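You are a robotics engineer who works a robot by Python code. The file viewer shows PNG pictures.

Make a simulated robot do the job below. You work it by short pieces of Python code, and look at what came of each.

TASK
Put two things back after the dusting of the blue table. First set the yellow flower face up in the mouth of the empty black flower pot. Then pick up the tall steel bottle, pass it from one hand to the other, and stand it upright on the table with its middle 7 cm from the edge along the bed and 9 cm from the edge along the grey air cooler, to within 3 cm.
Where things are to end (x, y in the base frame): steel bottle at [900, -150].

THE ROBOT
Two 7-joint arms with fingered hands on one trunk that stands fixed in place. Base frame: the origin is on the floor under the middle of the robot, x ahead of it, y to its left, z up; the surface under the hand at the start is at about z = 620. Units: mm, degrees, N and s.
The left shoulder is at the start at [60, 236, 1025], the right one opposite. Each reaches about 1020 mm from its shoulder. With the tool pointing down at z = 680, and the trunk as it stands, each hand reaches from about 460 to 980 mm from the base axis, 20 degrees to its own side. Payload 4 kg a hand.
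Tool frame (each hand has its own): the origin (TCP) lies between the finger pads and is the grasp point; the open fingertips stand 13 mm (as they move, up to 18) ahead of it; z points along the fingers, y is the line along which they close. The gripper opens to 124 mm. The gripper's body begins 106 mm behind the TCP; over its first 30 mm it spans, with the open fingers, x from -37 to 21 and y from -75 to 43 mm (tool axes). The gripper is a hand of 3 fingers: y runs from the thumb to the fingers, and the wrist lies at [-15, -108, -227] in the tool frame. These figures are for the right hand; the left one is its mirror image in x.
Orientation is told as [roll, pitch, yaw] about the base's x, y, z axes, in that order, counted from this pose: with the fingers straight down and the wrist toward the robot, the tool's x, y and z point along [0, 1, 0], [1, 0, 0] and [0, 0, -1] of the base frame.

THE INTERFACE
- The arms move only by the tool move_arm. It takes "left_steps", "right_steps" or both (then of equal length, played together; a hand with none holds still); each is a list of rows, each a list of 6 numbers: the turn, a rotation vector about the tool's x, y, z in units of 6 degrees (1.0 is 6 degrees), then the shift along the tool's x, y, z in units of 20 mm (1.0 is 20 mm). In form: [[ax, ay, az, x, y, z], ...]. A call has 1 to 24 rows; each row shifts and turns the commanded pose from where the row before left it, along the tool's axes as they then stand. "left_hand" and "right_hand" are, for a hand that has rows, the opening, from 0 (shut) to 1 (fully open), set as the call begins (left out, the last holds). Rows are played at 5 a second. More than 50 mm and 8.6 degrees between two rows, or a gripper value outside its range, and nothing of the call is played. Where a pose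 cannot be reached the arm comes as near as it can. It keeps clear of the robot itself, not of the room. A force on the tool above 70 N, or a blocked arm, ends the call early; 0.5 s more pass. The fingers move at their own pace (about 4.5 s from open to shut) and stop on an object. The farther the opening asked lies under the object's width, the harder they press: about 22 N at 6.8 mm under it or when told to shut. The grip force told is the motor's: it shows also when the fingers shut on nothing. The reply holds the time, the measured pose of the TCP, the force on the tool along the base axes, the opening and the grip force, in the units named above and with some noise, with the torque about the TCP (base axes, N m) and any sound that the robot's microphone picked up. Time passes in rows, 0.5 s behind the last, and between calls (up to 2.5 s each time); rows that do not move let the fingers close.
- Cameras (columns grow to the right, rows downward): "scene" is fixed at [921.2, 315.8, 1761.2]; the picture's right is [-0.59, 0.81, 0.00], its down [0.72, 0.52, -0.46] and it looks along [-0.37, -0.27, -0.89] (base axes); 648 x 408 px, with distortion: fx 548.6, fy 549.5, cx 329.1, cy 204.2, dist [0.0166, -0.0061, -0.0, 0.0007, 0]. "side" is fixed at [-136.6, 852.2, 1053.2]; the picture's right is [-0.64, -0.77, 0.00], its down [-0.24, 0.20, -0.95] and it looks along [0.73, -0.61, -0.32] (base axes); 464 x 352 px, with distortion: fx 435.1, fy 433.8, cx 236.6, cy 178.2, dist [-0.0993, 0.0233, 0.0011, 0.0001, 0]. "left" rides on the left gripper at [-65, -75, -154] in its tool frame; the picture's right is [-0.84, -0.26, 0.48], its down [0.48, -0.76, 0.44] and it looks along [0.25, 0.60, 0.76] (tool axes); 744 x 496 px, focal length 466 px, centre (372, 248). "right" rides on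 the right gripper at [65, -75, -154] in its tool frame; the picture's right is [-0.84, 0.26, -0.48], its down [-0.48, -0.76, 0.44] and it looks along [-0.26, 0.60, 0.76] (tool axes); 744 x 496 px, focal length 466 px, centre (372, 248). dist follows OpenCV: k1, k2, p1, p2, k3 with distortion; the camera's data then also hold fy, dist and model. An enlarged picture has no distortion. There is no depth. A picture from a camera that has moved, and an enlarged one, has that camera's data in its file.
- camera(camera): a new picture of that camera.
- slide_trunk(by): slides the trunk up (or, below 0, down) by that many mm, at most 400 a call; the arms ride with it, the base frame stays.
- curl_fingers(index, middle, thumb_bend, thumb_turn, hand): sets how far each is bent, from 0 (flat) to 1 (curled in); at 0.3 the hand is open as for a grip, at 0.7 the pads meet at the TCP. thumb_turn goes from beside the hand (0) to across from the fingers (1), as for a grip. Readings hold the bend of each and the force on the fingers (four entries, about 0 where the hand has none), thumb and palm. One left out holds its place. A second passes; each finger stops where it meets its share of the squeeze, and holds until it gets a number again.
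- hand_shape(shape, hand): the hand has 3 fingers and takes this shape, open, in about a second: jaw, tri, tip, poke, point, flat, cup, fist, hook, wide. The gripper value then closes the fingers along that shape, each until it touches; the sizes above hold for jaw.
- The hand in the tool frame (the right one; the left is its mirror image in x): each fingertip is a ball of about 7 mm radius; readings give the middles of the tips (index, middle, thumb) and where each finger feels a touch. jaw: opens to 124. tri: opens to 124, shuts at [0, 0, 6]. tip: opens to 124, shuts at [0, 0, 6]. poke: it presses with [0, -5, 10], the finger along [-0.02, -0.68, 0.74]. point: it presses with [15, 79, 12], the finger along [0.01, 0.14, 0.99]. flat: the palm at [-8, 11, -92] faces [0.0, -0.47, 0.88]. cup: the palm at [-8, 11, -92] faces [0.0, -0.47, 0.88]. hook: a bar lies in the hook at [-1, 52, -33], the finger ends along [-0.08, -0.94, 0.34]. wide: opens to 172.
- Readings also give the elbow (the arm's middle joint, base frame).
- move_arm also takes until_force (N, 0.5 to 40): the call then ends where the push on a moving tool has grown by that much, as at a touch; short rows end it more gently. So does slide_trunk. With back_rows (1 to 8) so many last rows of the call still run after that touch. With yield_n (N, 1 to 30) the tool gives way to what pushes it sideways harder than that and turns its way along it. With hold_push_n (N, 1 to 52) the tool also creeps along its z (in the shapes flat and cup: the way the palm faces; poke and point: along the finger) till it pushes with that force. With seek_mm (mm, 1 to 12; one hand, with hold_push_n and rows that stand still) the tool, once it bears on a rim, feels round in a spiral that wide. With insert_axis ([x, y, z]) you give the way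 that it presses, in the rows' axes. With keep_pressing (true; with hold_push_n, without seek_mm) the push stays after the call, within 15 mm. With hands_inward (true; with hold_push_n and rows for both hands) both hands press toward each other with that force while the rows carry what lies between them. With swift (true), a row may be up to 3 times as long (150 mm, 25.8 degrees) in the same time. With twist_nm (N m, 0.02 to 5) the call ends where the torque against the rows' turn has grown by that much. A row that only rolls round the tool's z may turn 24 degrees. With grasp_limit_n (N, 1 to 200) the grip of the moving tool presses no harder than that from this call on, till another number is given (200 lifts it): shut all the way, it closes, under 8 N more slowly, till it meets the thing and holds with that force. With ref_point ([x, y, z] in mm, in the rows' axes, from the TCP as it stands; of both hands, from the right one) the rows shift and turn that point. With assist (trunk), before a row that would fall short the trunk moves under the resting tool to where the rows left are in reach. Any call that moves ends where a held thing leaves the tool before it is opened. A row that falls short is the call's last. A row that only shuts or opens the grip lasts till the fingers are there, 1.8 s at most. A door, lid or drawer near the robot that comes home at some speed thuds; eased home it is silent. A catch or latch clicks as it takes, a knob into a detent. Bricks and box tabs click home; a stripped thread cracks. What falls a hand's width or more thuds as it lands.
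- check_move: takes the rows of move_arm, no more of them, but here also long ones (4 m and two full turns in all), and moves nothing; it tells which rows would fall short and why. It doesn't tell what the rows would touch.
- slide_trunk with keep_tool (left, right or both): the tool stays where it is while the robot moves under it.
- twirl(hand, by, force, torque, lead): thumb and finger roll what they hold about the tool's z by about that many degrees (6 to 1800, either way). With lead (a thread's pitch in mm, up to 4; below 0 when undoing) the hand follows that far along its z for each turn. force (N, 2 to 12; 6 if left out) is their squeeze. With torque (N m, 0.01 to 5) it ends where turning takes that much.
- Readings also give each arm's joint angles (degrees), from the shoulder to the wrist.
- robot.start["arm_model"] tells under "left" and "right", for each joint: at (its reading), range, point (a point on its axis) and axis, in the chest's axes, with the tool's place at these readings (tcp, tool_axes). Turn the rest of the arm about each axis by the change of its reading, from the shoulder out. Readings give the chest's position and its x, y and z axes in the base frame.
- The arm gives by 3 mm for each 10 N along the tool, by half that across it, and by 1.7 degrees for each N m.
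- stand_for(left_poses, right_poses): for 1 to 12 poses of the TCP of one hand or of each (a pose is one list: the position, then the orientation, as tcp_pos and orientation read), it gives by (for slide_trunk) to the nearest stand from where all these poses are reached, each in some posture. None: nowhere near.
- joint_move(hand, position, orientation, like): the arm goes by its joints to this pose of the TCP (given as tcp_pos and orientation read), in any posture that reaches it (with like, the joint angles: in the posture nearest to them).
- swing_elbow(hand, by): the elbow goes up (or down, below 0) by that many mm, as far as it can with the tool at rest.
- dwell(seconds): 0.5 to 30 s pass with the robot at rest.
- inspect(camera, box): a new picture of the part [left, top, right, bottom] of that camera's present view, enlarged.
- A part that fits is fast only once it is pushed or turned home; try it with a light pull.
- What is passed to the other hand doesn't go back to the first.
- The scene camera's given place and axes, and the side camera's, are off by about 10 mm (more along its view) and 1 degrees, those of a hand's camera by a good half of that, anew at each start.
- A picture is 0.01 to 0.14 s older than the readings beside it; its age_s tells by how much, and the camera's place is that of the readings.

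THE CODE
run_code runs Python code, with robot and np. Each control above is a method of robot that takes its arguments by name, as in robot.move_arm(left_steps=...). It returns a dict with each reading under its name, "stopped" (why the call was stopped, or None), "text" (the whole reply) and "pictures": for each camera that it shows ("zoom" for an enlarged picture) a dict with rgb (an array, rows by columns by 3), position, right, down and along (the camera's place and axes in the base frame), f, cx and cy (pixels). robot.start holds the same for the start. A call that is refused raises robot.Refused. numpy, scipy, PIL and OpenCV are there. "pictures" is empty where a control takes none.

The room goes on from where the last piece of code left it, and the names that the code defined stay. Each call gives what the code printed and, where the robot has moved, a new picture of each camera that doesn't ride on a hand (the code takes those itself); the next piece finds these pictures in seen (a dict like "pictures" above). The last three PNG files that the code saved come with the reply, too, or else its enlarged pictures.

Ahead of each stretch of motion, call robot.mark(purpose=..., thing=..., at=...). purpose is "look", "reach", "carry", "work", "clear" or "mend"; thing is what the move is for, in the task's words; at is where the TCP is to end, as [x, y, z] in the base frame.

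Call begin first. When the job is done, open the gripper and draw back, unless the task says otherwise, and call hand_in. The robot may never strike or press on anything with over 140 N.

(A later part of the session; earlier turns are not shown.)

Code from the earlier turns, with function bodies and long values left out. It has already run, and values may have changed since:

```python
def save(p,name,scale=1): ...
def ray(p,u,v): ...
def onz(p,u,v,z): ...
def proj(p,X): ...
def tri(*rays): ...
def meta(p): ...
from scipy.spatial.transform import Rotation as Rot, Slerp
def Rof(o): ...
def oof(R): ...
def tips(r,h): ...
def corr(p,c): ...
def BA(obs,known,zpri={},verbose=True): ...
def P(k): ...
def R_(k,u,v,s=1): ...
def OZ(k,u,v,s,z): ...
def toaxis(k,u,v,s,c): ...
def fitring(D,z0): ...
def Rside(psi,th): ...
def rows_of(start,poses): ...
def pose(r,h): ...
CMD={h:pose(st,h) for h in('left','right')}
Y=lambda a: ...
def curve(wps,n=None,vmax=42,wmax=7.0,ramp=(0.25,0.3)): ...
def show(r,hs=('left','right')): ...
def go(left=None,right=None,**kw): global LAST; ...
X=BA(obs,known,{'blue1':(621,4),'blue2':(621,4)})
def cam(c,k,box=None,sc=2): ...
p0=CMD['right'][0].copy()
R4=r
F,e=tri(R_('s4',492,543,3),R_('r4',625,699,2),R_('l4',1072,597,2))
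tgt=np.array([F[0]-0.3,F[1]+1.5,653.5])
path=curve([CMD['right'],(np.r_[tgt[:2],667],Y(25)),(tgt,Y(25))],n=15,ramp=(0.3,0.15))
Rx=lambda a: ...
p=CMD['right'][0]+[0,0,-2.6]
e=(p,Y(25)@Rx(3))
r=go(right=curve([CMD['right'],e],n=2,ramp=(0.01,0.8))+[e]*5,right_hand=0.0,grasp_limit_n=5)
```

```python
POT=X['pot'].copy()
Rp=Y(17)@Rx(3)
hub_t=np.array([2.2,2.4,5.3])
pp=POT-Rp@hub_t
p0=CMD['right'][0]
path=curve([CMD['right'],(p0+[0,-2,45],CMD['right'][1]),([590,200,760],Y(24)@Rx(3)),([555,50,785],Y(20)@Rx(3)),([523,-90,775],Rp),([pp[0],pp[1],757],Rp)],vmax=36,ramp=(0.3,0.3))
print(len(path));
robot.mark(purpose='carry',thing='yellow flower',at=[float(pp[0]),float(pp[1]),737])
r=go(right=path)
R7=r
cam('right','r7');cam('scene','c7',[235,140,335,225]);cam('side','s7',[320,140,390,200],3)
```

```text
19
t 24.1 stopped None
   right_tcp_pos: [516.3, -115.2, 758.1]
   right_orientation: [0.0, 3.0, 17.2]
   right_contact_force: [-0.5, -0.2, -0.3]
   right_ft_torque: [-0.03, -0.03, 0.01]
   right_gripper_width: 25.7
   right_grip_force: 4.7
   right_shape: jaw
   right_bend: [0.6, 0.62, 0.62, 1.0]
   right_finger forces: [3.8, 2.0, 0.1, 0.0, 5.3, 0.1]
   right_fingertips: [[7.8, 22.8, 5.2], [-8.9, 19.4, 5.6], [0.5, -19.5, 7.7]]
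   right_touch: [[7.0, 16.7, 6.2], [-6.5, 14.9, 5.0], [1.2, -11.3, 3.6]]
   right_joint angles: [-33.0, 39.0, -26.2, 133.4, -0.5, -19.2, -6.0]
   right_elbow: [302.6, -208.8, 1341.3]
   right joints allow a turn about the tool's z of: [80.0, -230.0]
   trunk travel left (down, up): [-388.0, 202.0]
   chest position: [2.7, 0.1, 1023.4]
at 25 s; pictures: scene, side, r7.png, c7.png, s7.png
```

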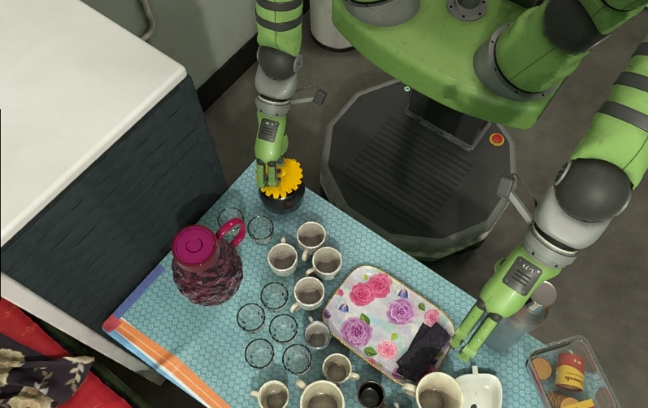

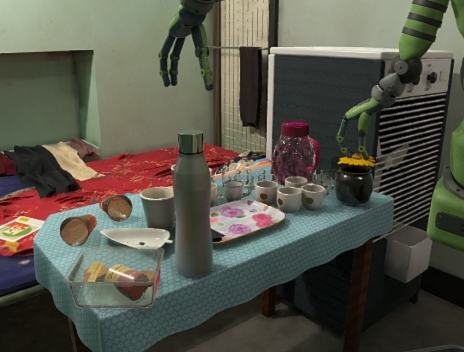

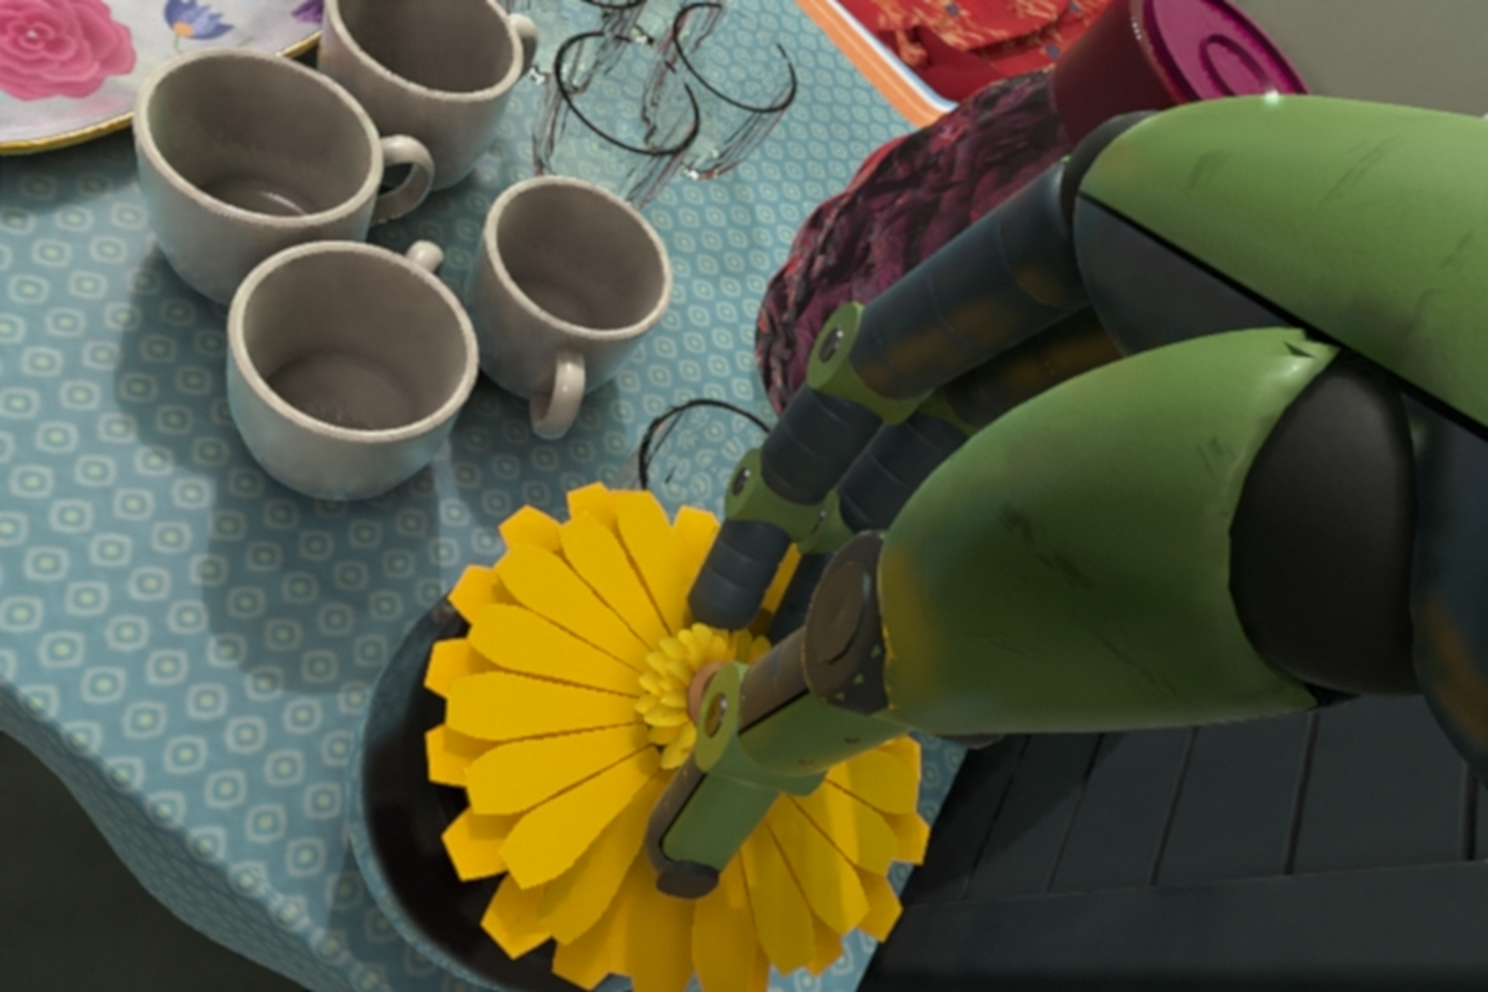

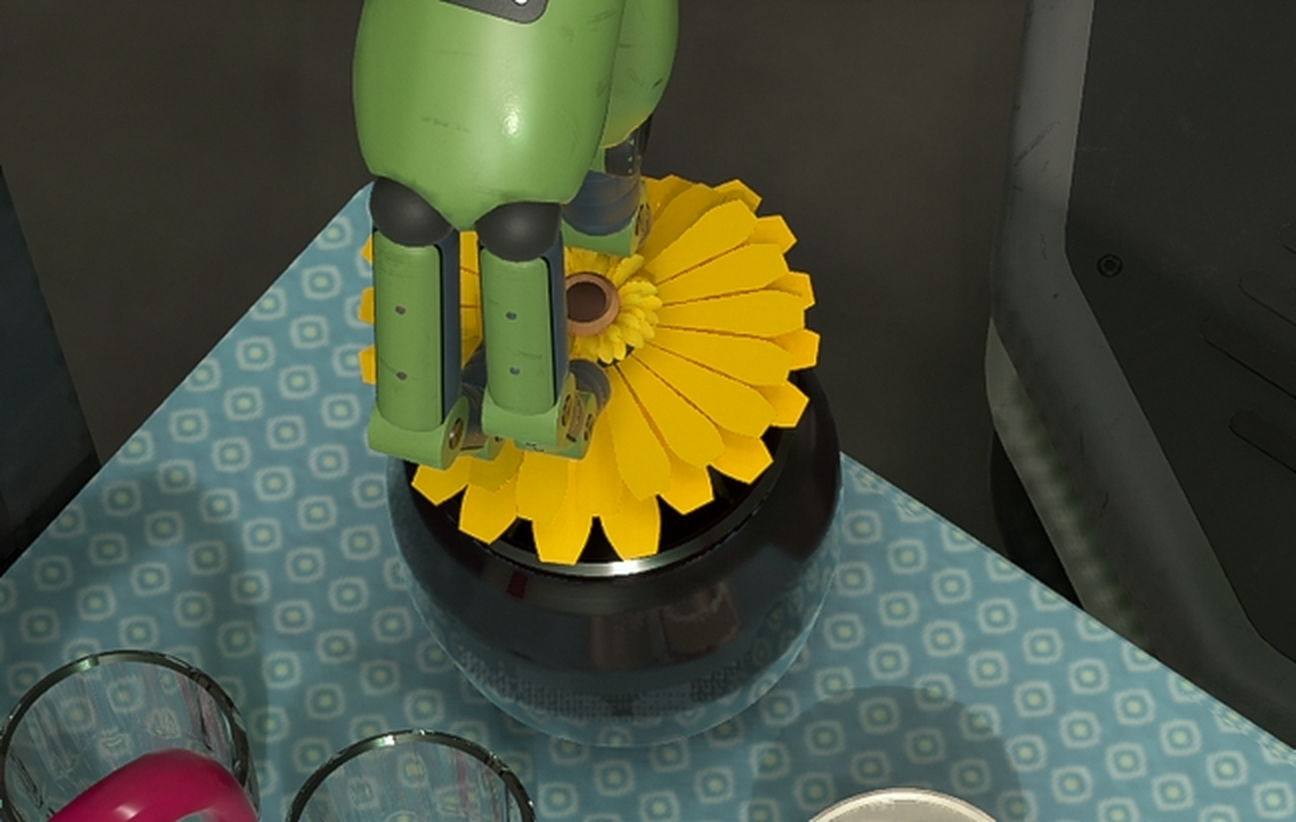

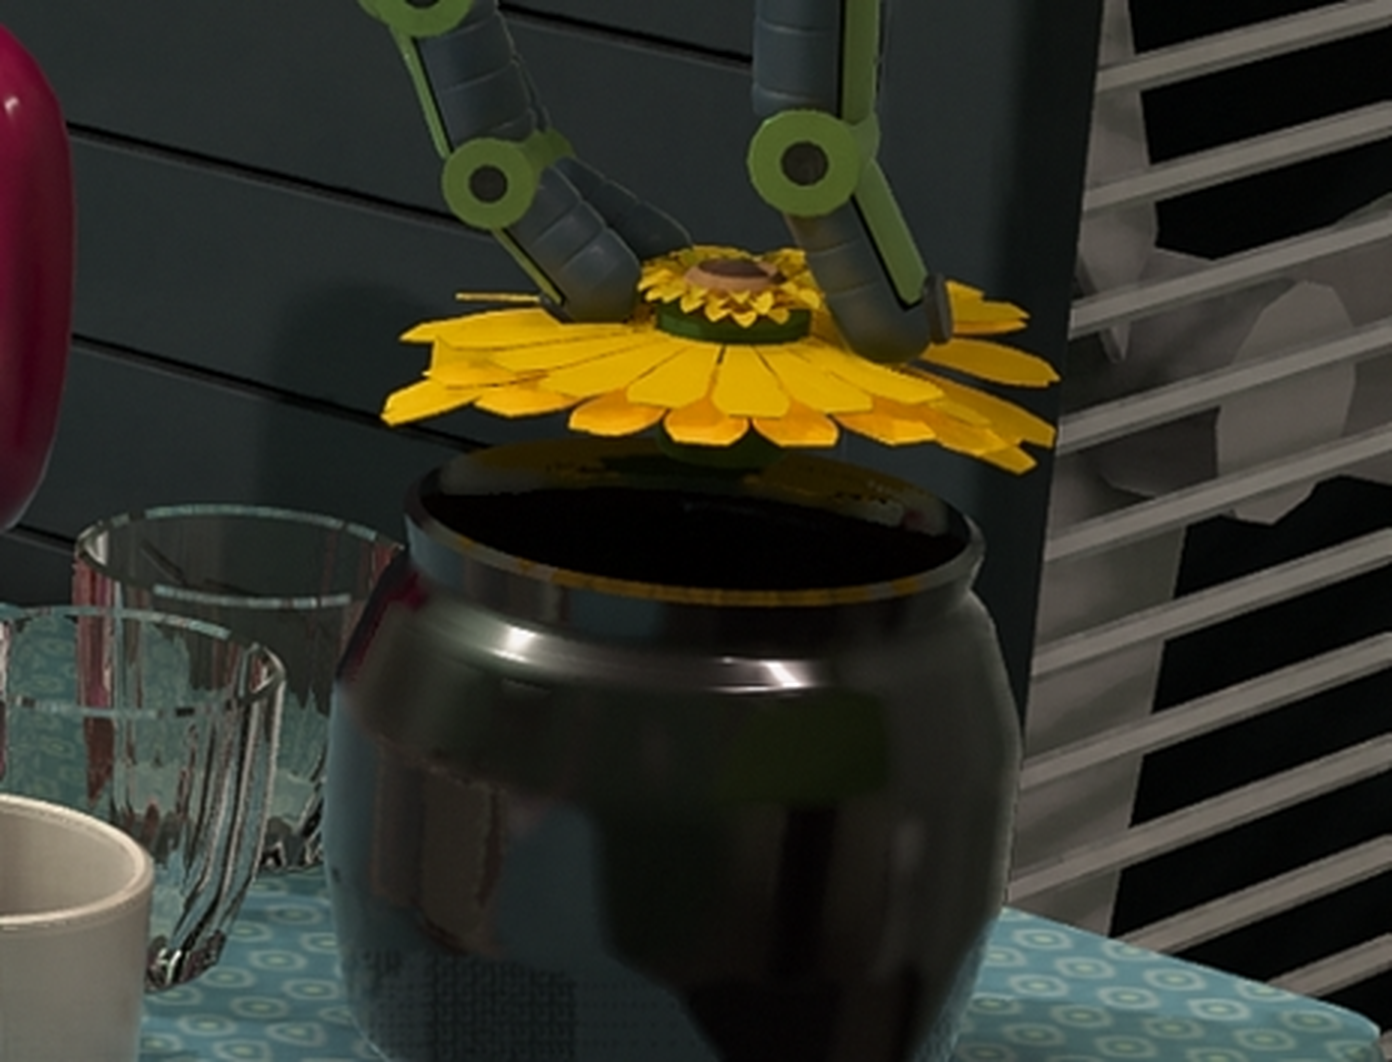

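```python
F,e=tri(R_('s7',734,267,3),R_('c7',587,299,2));print(F,e,POT,CMD['right'][0])
print(proj(P('s7'),POT)*3,proj(P('c7'),POT)*2)
print(np.array(R7['right_tcp_pos'])+Rof(R7['right_orientation'])@hub_t)
for uv in [(406,508),(984,540),(385,420),(1030,468),(660,450),(785,455)]: print(uv,toaxis('s7',*uv,3,POT))
```

```text
[ 517.3 -113.   757.3] [0.48518012064728866, 0.4851801206473137] [ 519.2 -110.6  716.8] [ 517.8 -113.3  757. ]
[[690.9 518.1]] [[604.4 403.6]]
[ 517.7 -112.5  752.7]
(406, 508) (43.0, 715.2)
(984, 540) (43.0, 717.9)
(385, 420) (47.3, 729.2)
(1030, 468) (48.5, 730.0)
(660, 450) (5.8, 727.5)
(785, 455) (12.7, 728.3)
at 25 s; pictures: none, as the robot has not moved
```

```python
tgt=CMD['right'][0]+[1.8,2.4,-19.5]
r=go(right=curve([CMD['right'],(tgt,Rp)],n=5),until_force=3)
R8=r
cam('right','r8');cam('scene','c8',[235,140,335,225]);cam('side','s8',[320,140,390,200],3)
```

```text
t 29.6 stopped None
   right_tcp_pos: [519.0, -111.9, 739.7]
   right_orientation: [0.0, 3.0, 17.2]
   right_contact_force: [-0.4, -0.8, -0.6]
   right_ft_torque: [-0.01, 0.0, -0.01]
   right_gripper_width: 25.7
   right_grip_force: 4.8
   right_shape: jaw
   right_bend: [0.6, 0.62, 0.62, 1.0]
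   right_finger forces: [3.9, 1.9, 0.1, 0.0, 5.2, 0.0]
   right_fingertips: [[7.8, 22.8, 5.2], [-8.9, 19.4, 5.6], [0.5, -19.5, 7.7]]
   right_touch: [[6.5, 17.1, 6.6], [-6.9, 15.1, 5.4], [1.0, -11.8, 4.0]]
   right_joint angles: [-31.5, 42.1, -25.0, 132.4, -0.7, -21.5, -5.4]
   right_elbow: [319.6, -196.4, 1331.2]
   right joints allow a turn about the tool's z of: [70.0, -230.0]
   trunk travel left (down, up): [-388.0, 202.0]
   chest position: [2.7, 0.1, 1023.4]
at 30 s; pictures: scene, side, r8.png, c8.png, s8.png
```

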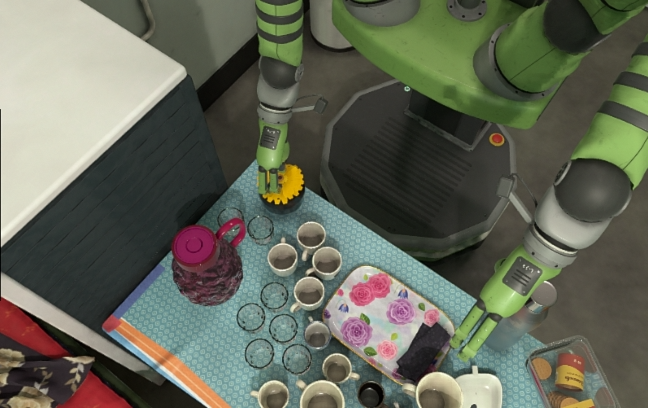

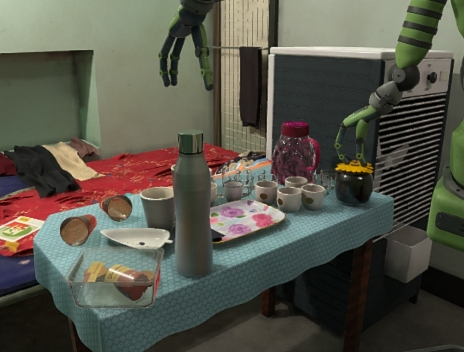

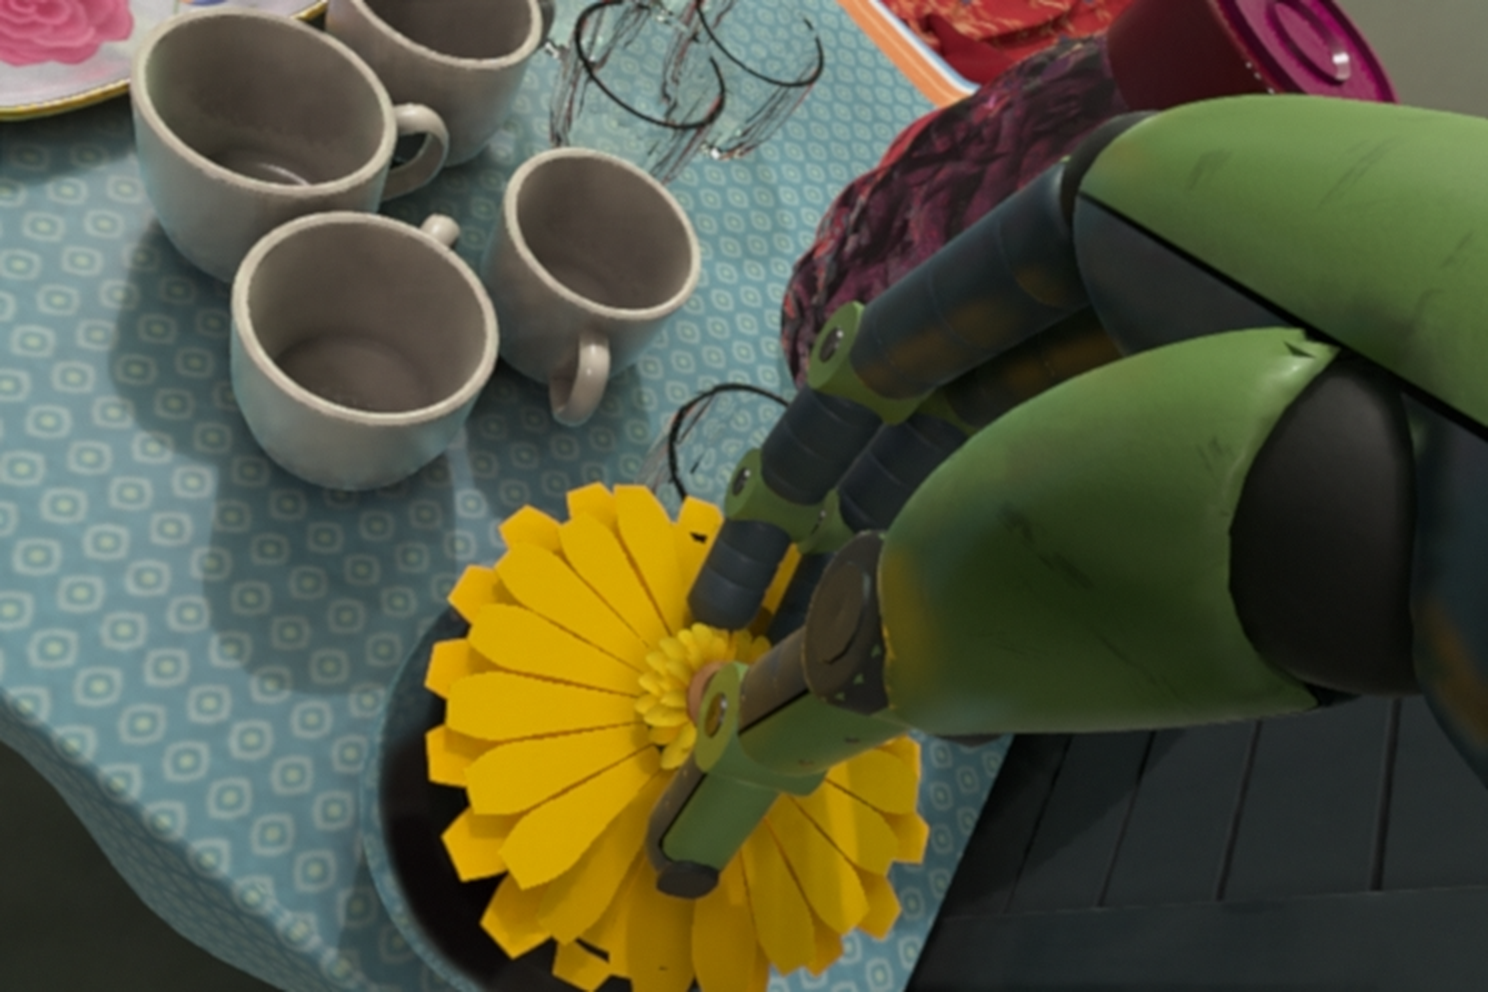

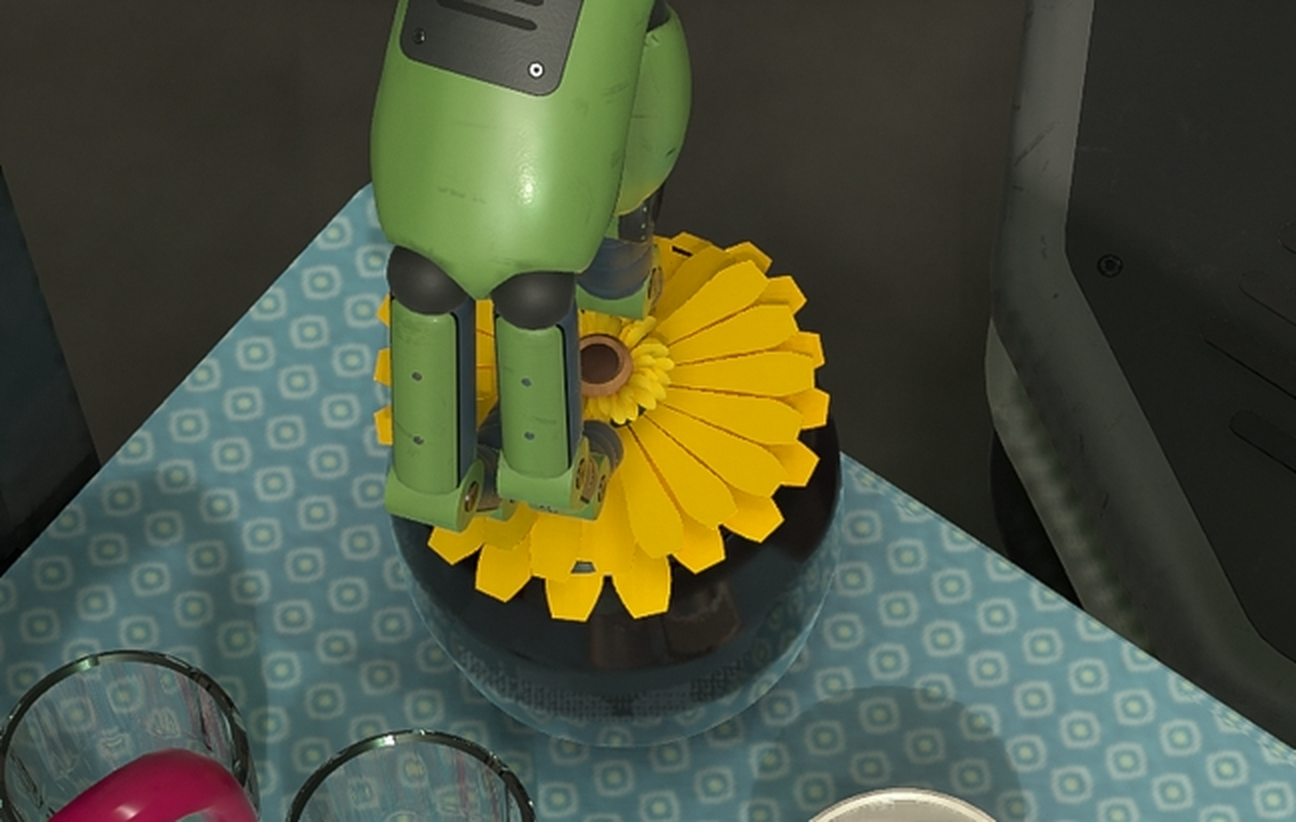

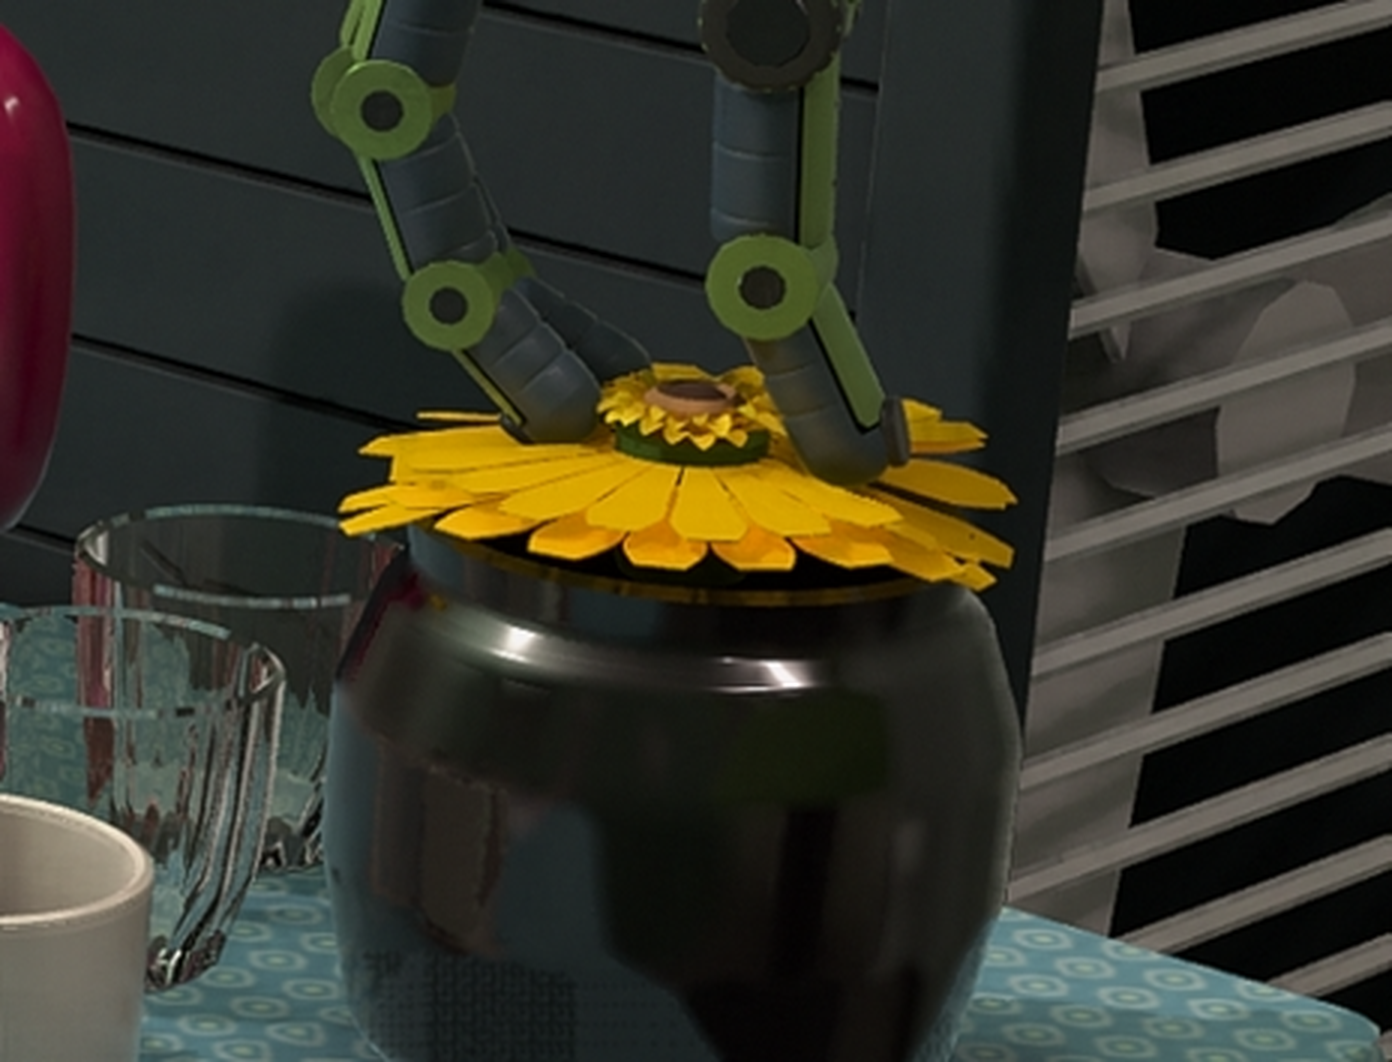

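```python
p0=CMD['right'][0].copy()
e=(p0+[0,6,85],Y(18))
robot.mark(purpose='clear',thing='yellow flower',at=[float(a) for a in e[0]])
path=[(p0+[0,0,-0.7],Rp),(p0+[0,0,-1.4],Rp),(p0+[0,0,-0.7],Rp)]+curve([(p0,Rp),(p0+[0,0,30],Rp),e],n=7,ramp=(0.5,0.3))
r=go(right=path,right_hand=0.72)
cam('right','r9');cam('scene','c9',[235,140,335,225]);cam('side','s9',[320,140,390,200],3)
```

```text
t 33.1 stopped None
   right_tcp_pos: [519.6, -106.1, 824.6]
   right_orientation: [0.0, 0.1, 17.9]
   right_contact_force: [0.0, 0.3, 0.6]
   right_ft_torque: [0.01, 0.02, -0.01]
   right_gripper_width: 89.1
   right_grip_force: 0.0
   right_shape: jaw
   right_bend: [0.41, 0.41, 0.42, 0.99]
   right_finger forces: [0.1, 0.1, 0.0, 0.0, 0.0, 0.0]
   right_fingertips: [[7.7, 53.1, 4.8], [-9.0, 52.1, 4.9], [-0.3, -51.8, 4.5]]
   right_joint angles: [-41.2, 30.6, -31.2, 134.7, 2.3, -13.8, -8.7]
   right_elbow: [247.7, -219.0, 1377.4]
   right joints allow a turn about the tool's z of: [80.0, -230.0]
   trunk travel left (down, up): [-388.0, 202.0]
   chest position: [2.5, 0.1, 1023.4]
at 33 s; pictures: scene, side, r9.png, c9.png, s9.png
```

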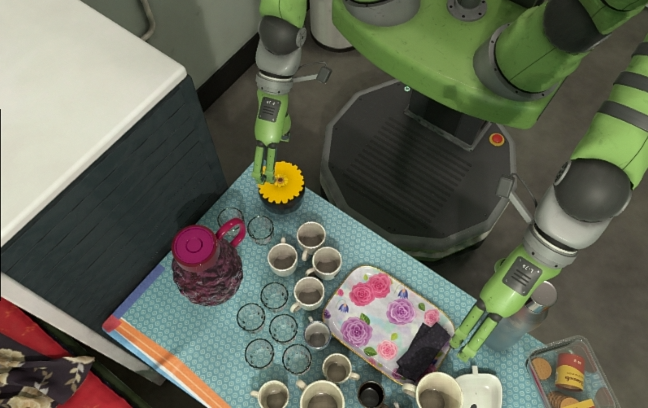

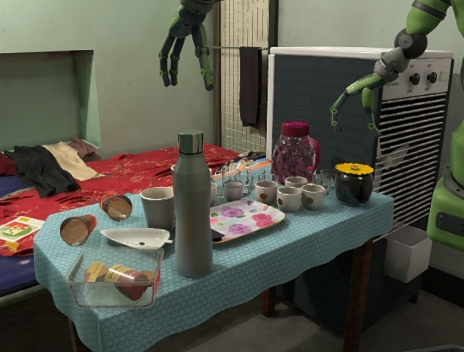

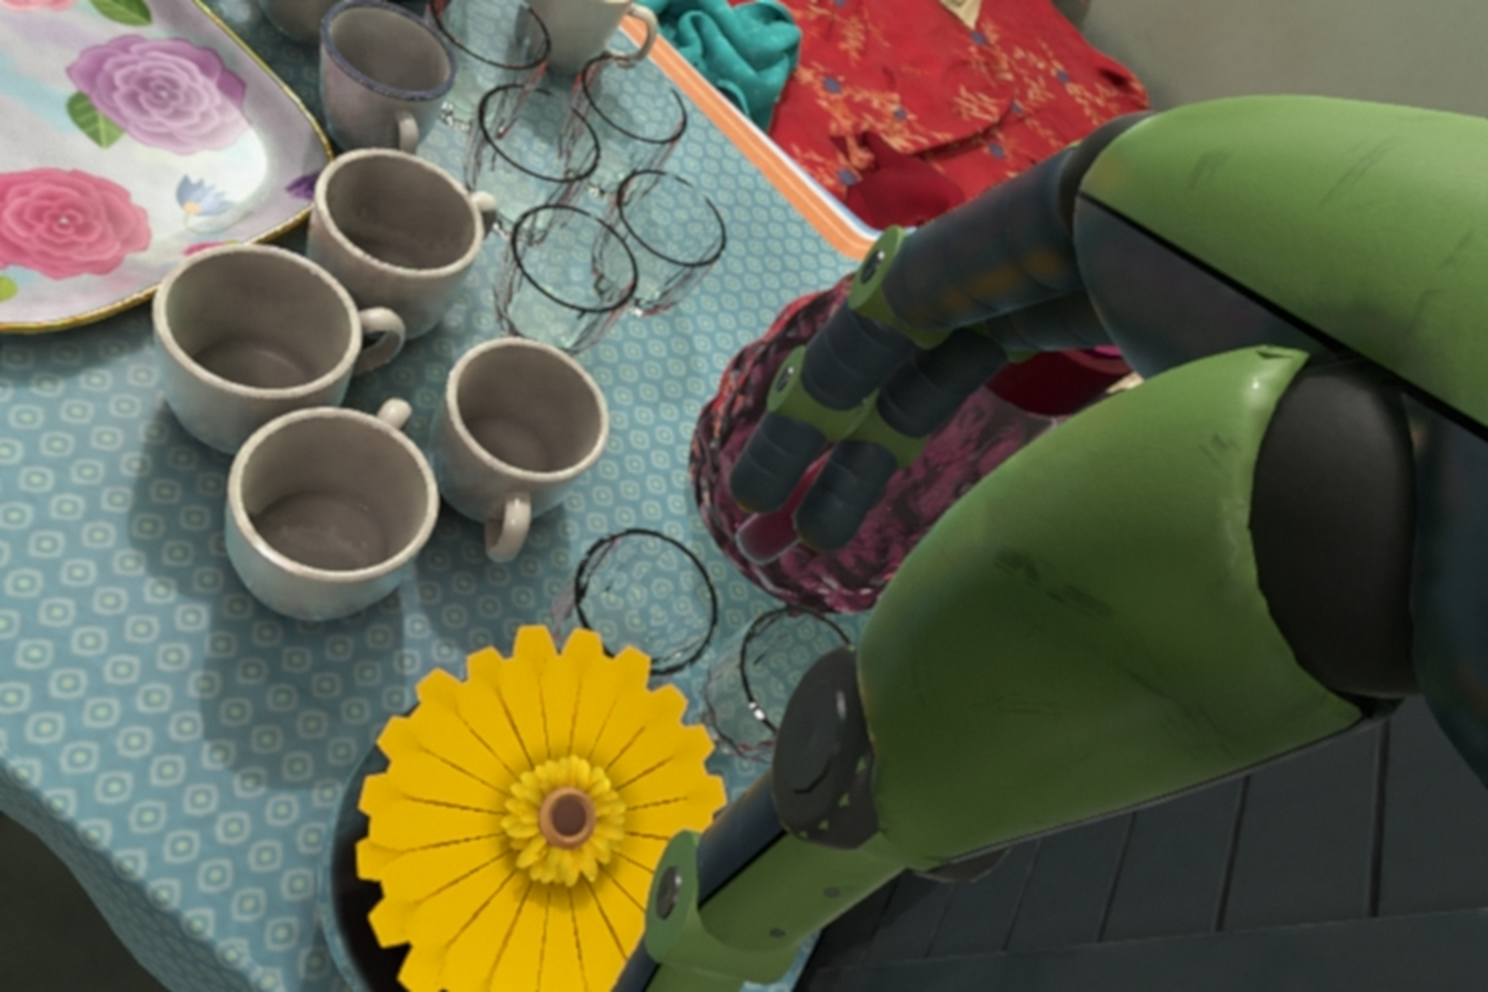

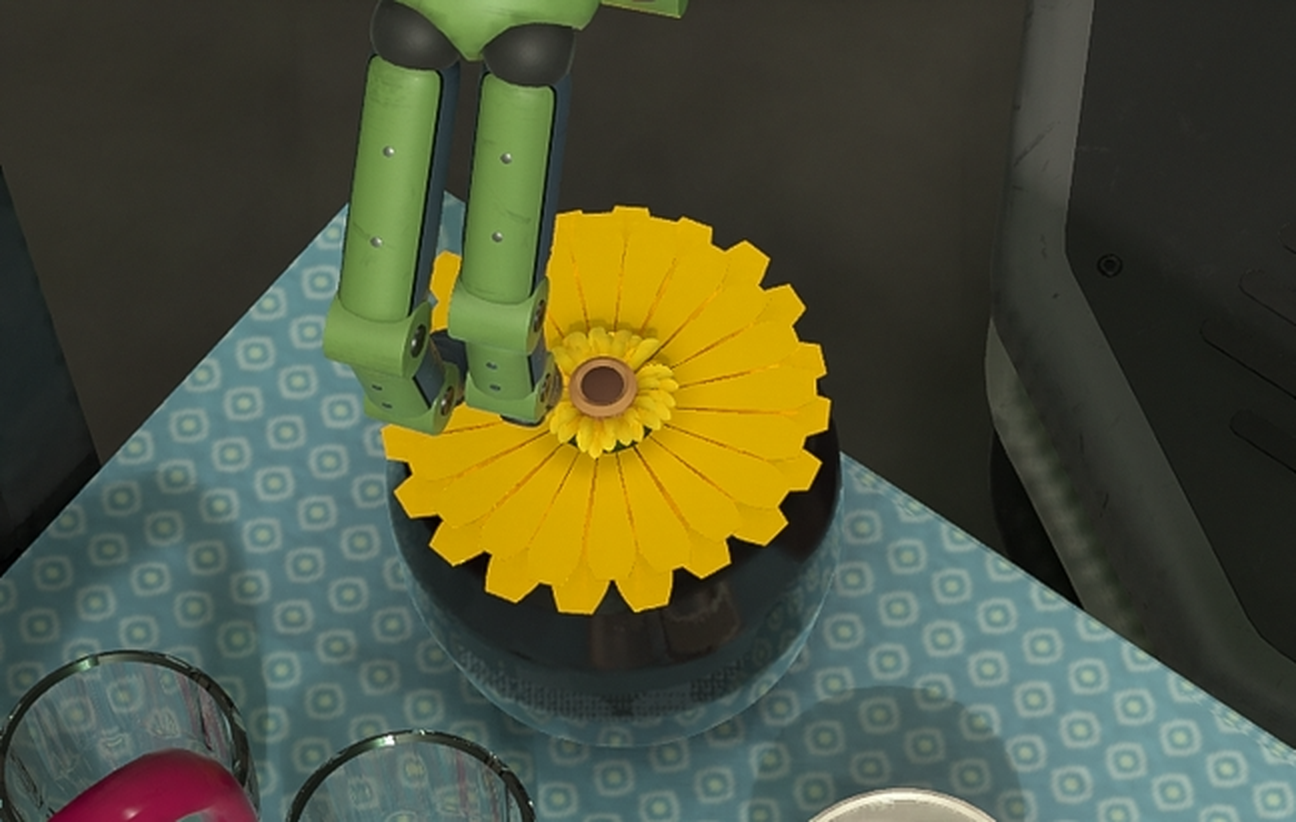

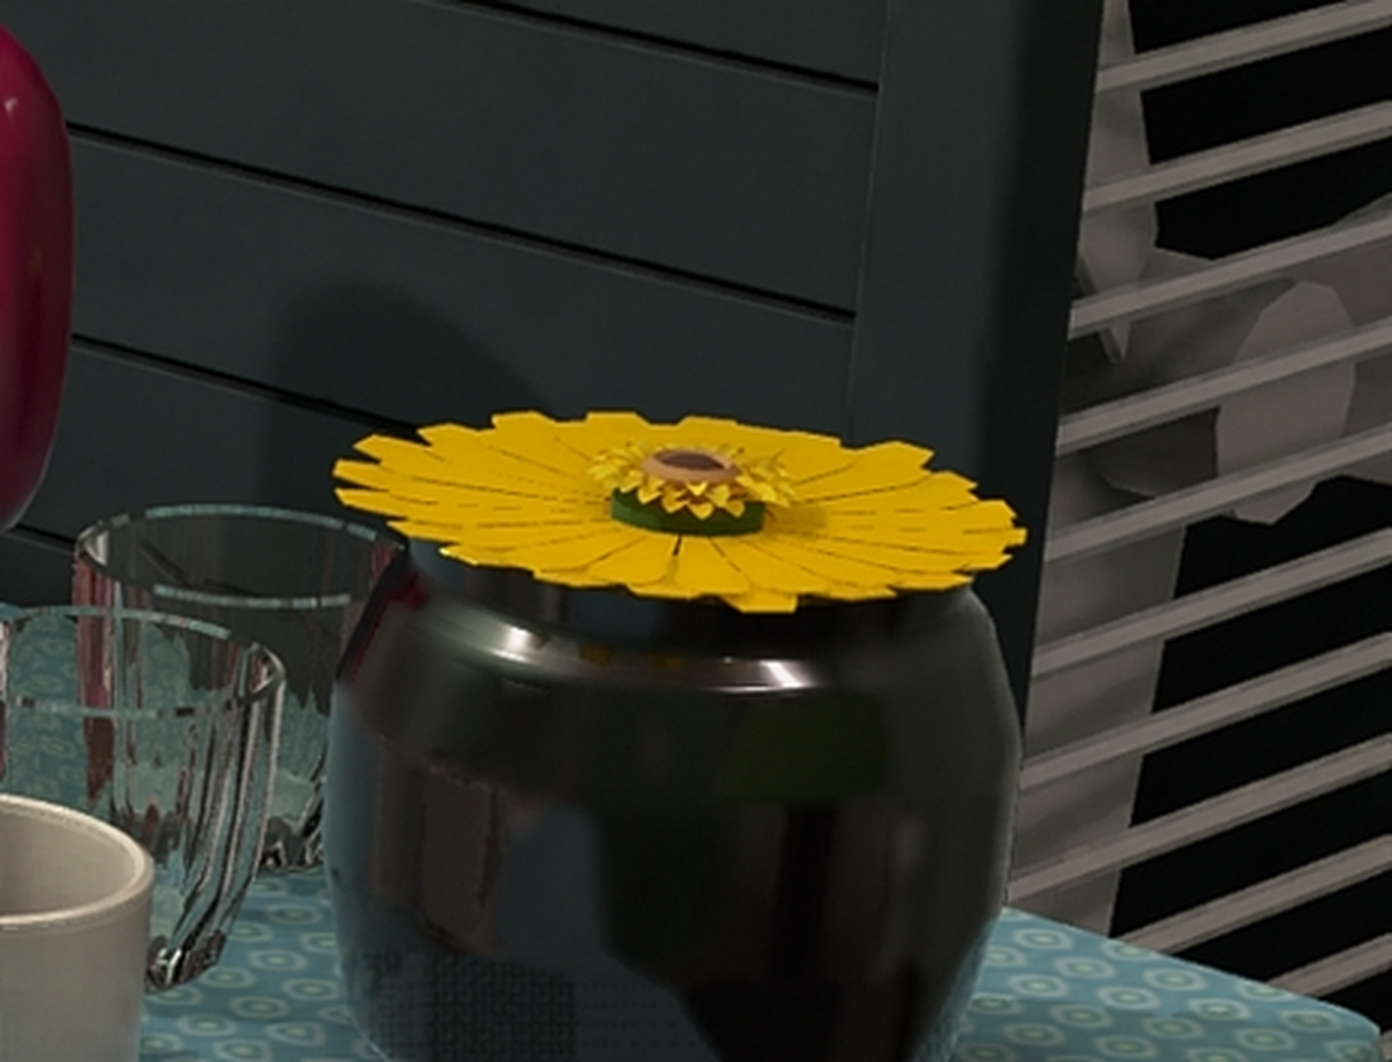

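```python
B=X['cap'].copy()
HS=np.array([[8,69,5,8],[-9,69,5,8],[0,-69,2,9],[10,68,-18,11],[-11,70,-18,11],[12,62,-50,12],[-14,66,-52,12],[12,46,-74,10],[-14,48,-75,10],[12,30,-98,13],[-15,30,-98,13],[-5,8,-110,25],[3,-59,-25,12],[3,-50,-44,10],[3,-42,-63,16],[5,-30,-95,22],[-15,-50,-150,44],[-15,-80,-190,44],[-15,-108,-227,52],[65,-80,-165,30]],float)
def spheres(h,p,R):
    S=HS.copy()
    if h=='left': S[:,0]*=-1
    return p+S[:,:3]@R.T,S[:,3]
def cylclear(C,r,c,rad,z0,z1):
    dr=np.linalg.norm(C[:,:2]-np.array(c[:2]),axis=1)-rad;dz=np.maximum(C[:,2]-z1,z0-C[:,2])
    return float(np.min(np.where((dr>0)&(dz>0),np.hypot(dr,dz),np.maximum(dr,dz))-r))
def botclear(h,p,R,c,z0=620):
    C,r=spheres(h,p,R);return round(min(cylclear(C,r,c,36,z0,z0+215),cylclear(C,r,c,28,z0+215,z0+240),cylclear(C,r,c,23,z0+240,z0+277)))
print('mug',tri(R_('left0',914,712,2),R_('scene0',878,792,2)),'box top',toaxis('side0',490,748,3,[570,490]),[OZ('scene0',*uv,2,680) for uv in [(1055,712),(1170,673)]])
Rg=Rside(-65,15);G=np.array([B[0],B[1],775.])
hz=Rg[:,2]*[1,1,0];hz/=np.linalg.norm(hz)
PRE=G-62*hz+[0,0,17]
lp=curve([CMD['left'],([520,455,958],Rside(-78,62)),([468,505,880],Rside(-68,30)),(PRE,Rg)],vmax=36,wmax=6.5)
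for p,R in lp: print(p,botclear('left',p,R,B),p+R@[15,-108,-227])
H=np.array([615,165,875.]);Rh=Rside(-72,15)
print(robot.check_move(left_steps=rows_of(CMD['left'],lp+[(G,Rg),(G+[0,0,90],Rg),(H,Rh),(H-130*Rh[:,2],Rh)]))['text'])
```

```text
mug (array([692.5, 393.2, 712.6]), [1.0288723530421995, 1.0288723530422013]) box top (26.0, 652.2) [array([522.2, 493.1, 680. ]), array([422.2, 565.5, 680. ])]
[603.2 365.2 968.4] 79 [ 495.5  382.3 1195.4]
[596.3 372.9 968.3] 74 [ 487.9  395.6 1194.5]
[585.  385.3 967.9] 67 [ 475.2  417.4 1192.2]
[569.9 401.9 966.8] 60 [ 457.3  447.1 1187.5]
[552.3 421.1 964.7] 57 [ 435.   482.2 1179. ]
[536.  438.5 961.9] 54 [ 412.9  515.7 1167.6]
[521.8 453.2 958.5] 54 [ 392.1  545.9 1153.5]
[508.7 466.1 952.8] 56 [ 371.7  573.1 1135.1]
[495.7 478.7 942.6] 58 [ 350.1  598.  1109.9]
[483.9 490.  928.5] 61 [ 329.1  619.7 1079. ]
[474.5 498.9 911.3] 63 [ 310.5  637.2 1043.2]
[468.9 504.2 891.5] 64 [ 296.4  649.6 1003.3]
[468.  504.4 868.5] 62 [288.2 655.6 959.2]
[468.5 500.8 841.4] 52 [283.2 655.2 913.8]
[469.6 496.5 819.5] 48 [280.9 652.3 879.2]
[470.7 493.  804.1] 46 [280.  649.3 855.2]
[471.6 490.7 795. ] 45 [279.8 647.2 840.9]
[471.9 489.9 792. ] 44 [279.8 646.5 836.3]
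every row is in reach
left fingertips at the last pose, as now bent (base frame): [[644.0, 299.0, 916.0], [642.0, 304.0, 899.0], [511.0, 261.0, 908.0]]
at 33 s; pictures: scene, side
```

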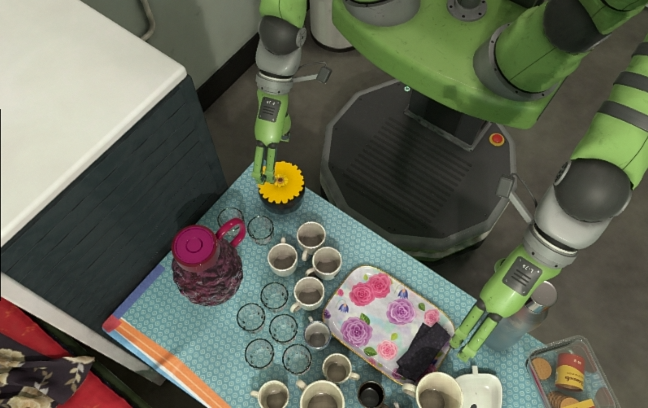

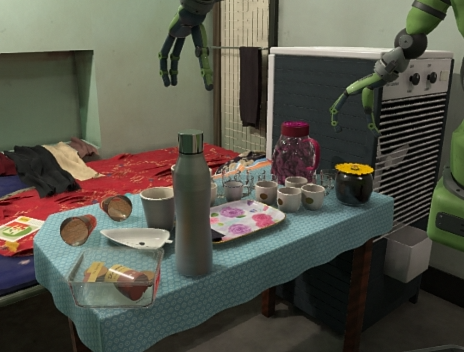

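```python
robot.mark(purpose='reach',thing='steel bottle',at=[float(a) for a in G])
r=go(left=lp);R10=r
cam('left','l10');cam('scene','c10',[440,240,648,400]);cam('side','s10',[100,110,280,290],3)
```

```text
t 37.8 stopped None
   left_tcp_pos: [472.1, 490.2, 793.0]
   left_orientation: [-74.8, 0.1, 24.8]
   left_contact_force: [0.4, -0.9, -0.4]
   left_ft_torque: [0.0, 0.03, 0.01]
   left_gripper_width: 123.9
   left_grip_force: 0.0
   left_shape: jaw
   left_bend: [0.3, 0.3, 0.3, 0.98]
   left_finger forces: [0.0, 0.1, 0.0, 0.0, 0.0, 0.1]
   left_fingertips: [[-8.2, 69.0, 5.3], [8.9, 68.9, 3.9], [0.8, -69.0, 2.7]]
   left_joint angles: [52.6, 41.7, -14.4, 111.1, 89.0, 78.2, -89.0]
   left_elbow: [229.5, 553.7, 1195.7]
   left joints allow a turn about the tool's z of: [170.0, -220.0]
   trunk travel left (down, up): [-388.0, 202.0]
   chest position: [1.1, 1.4, 1024.5]
at 38 s; pictures: scene, side, l10.png, c10.png, s10.png
```

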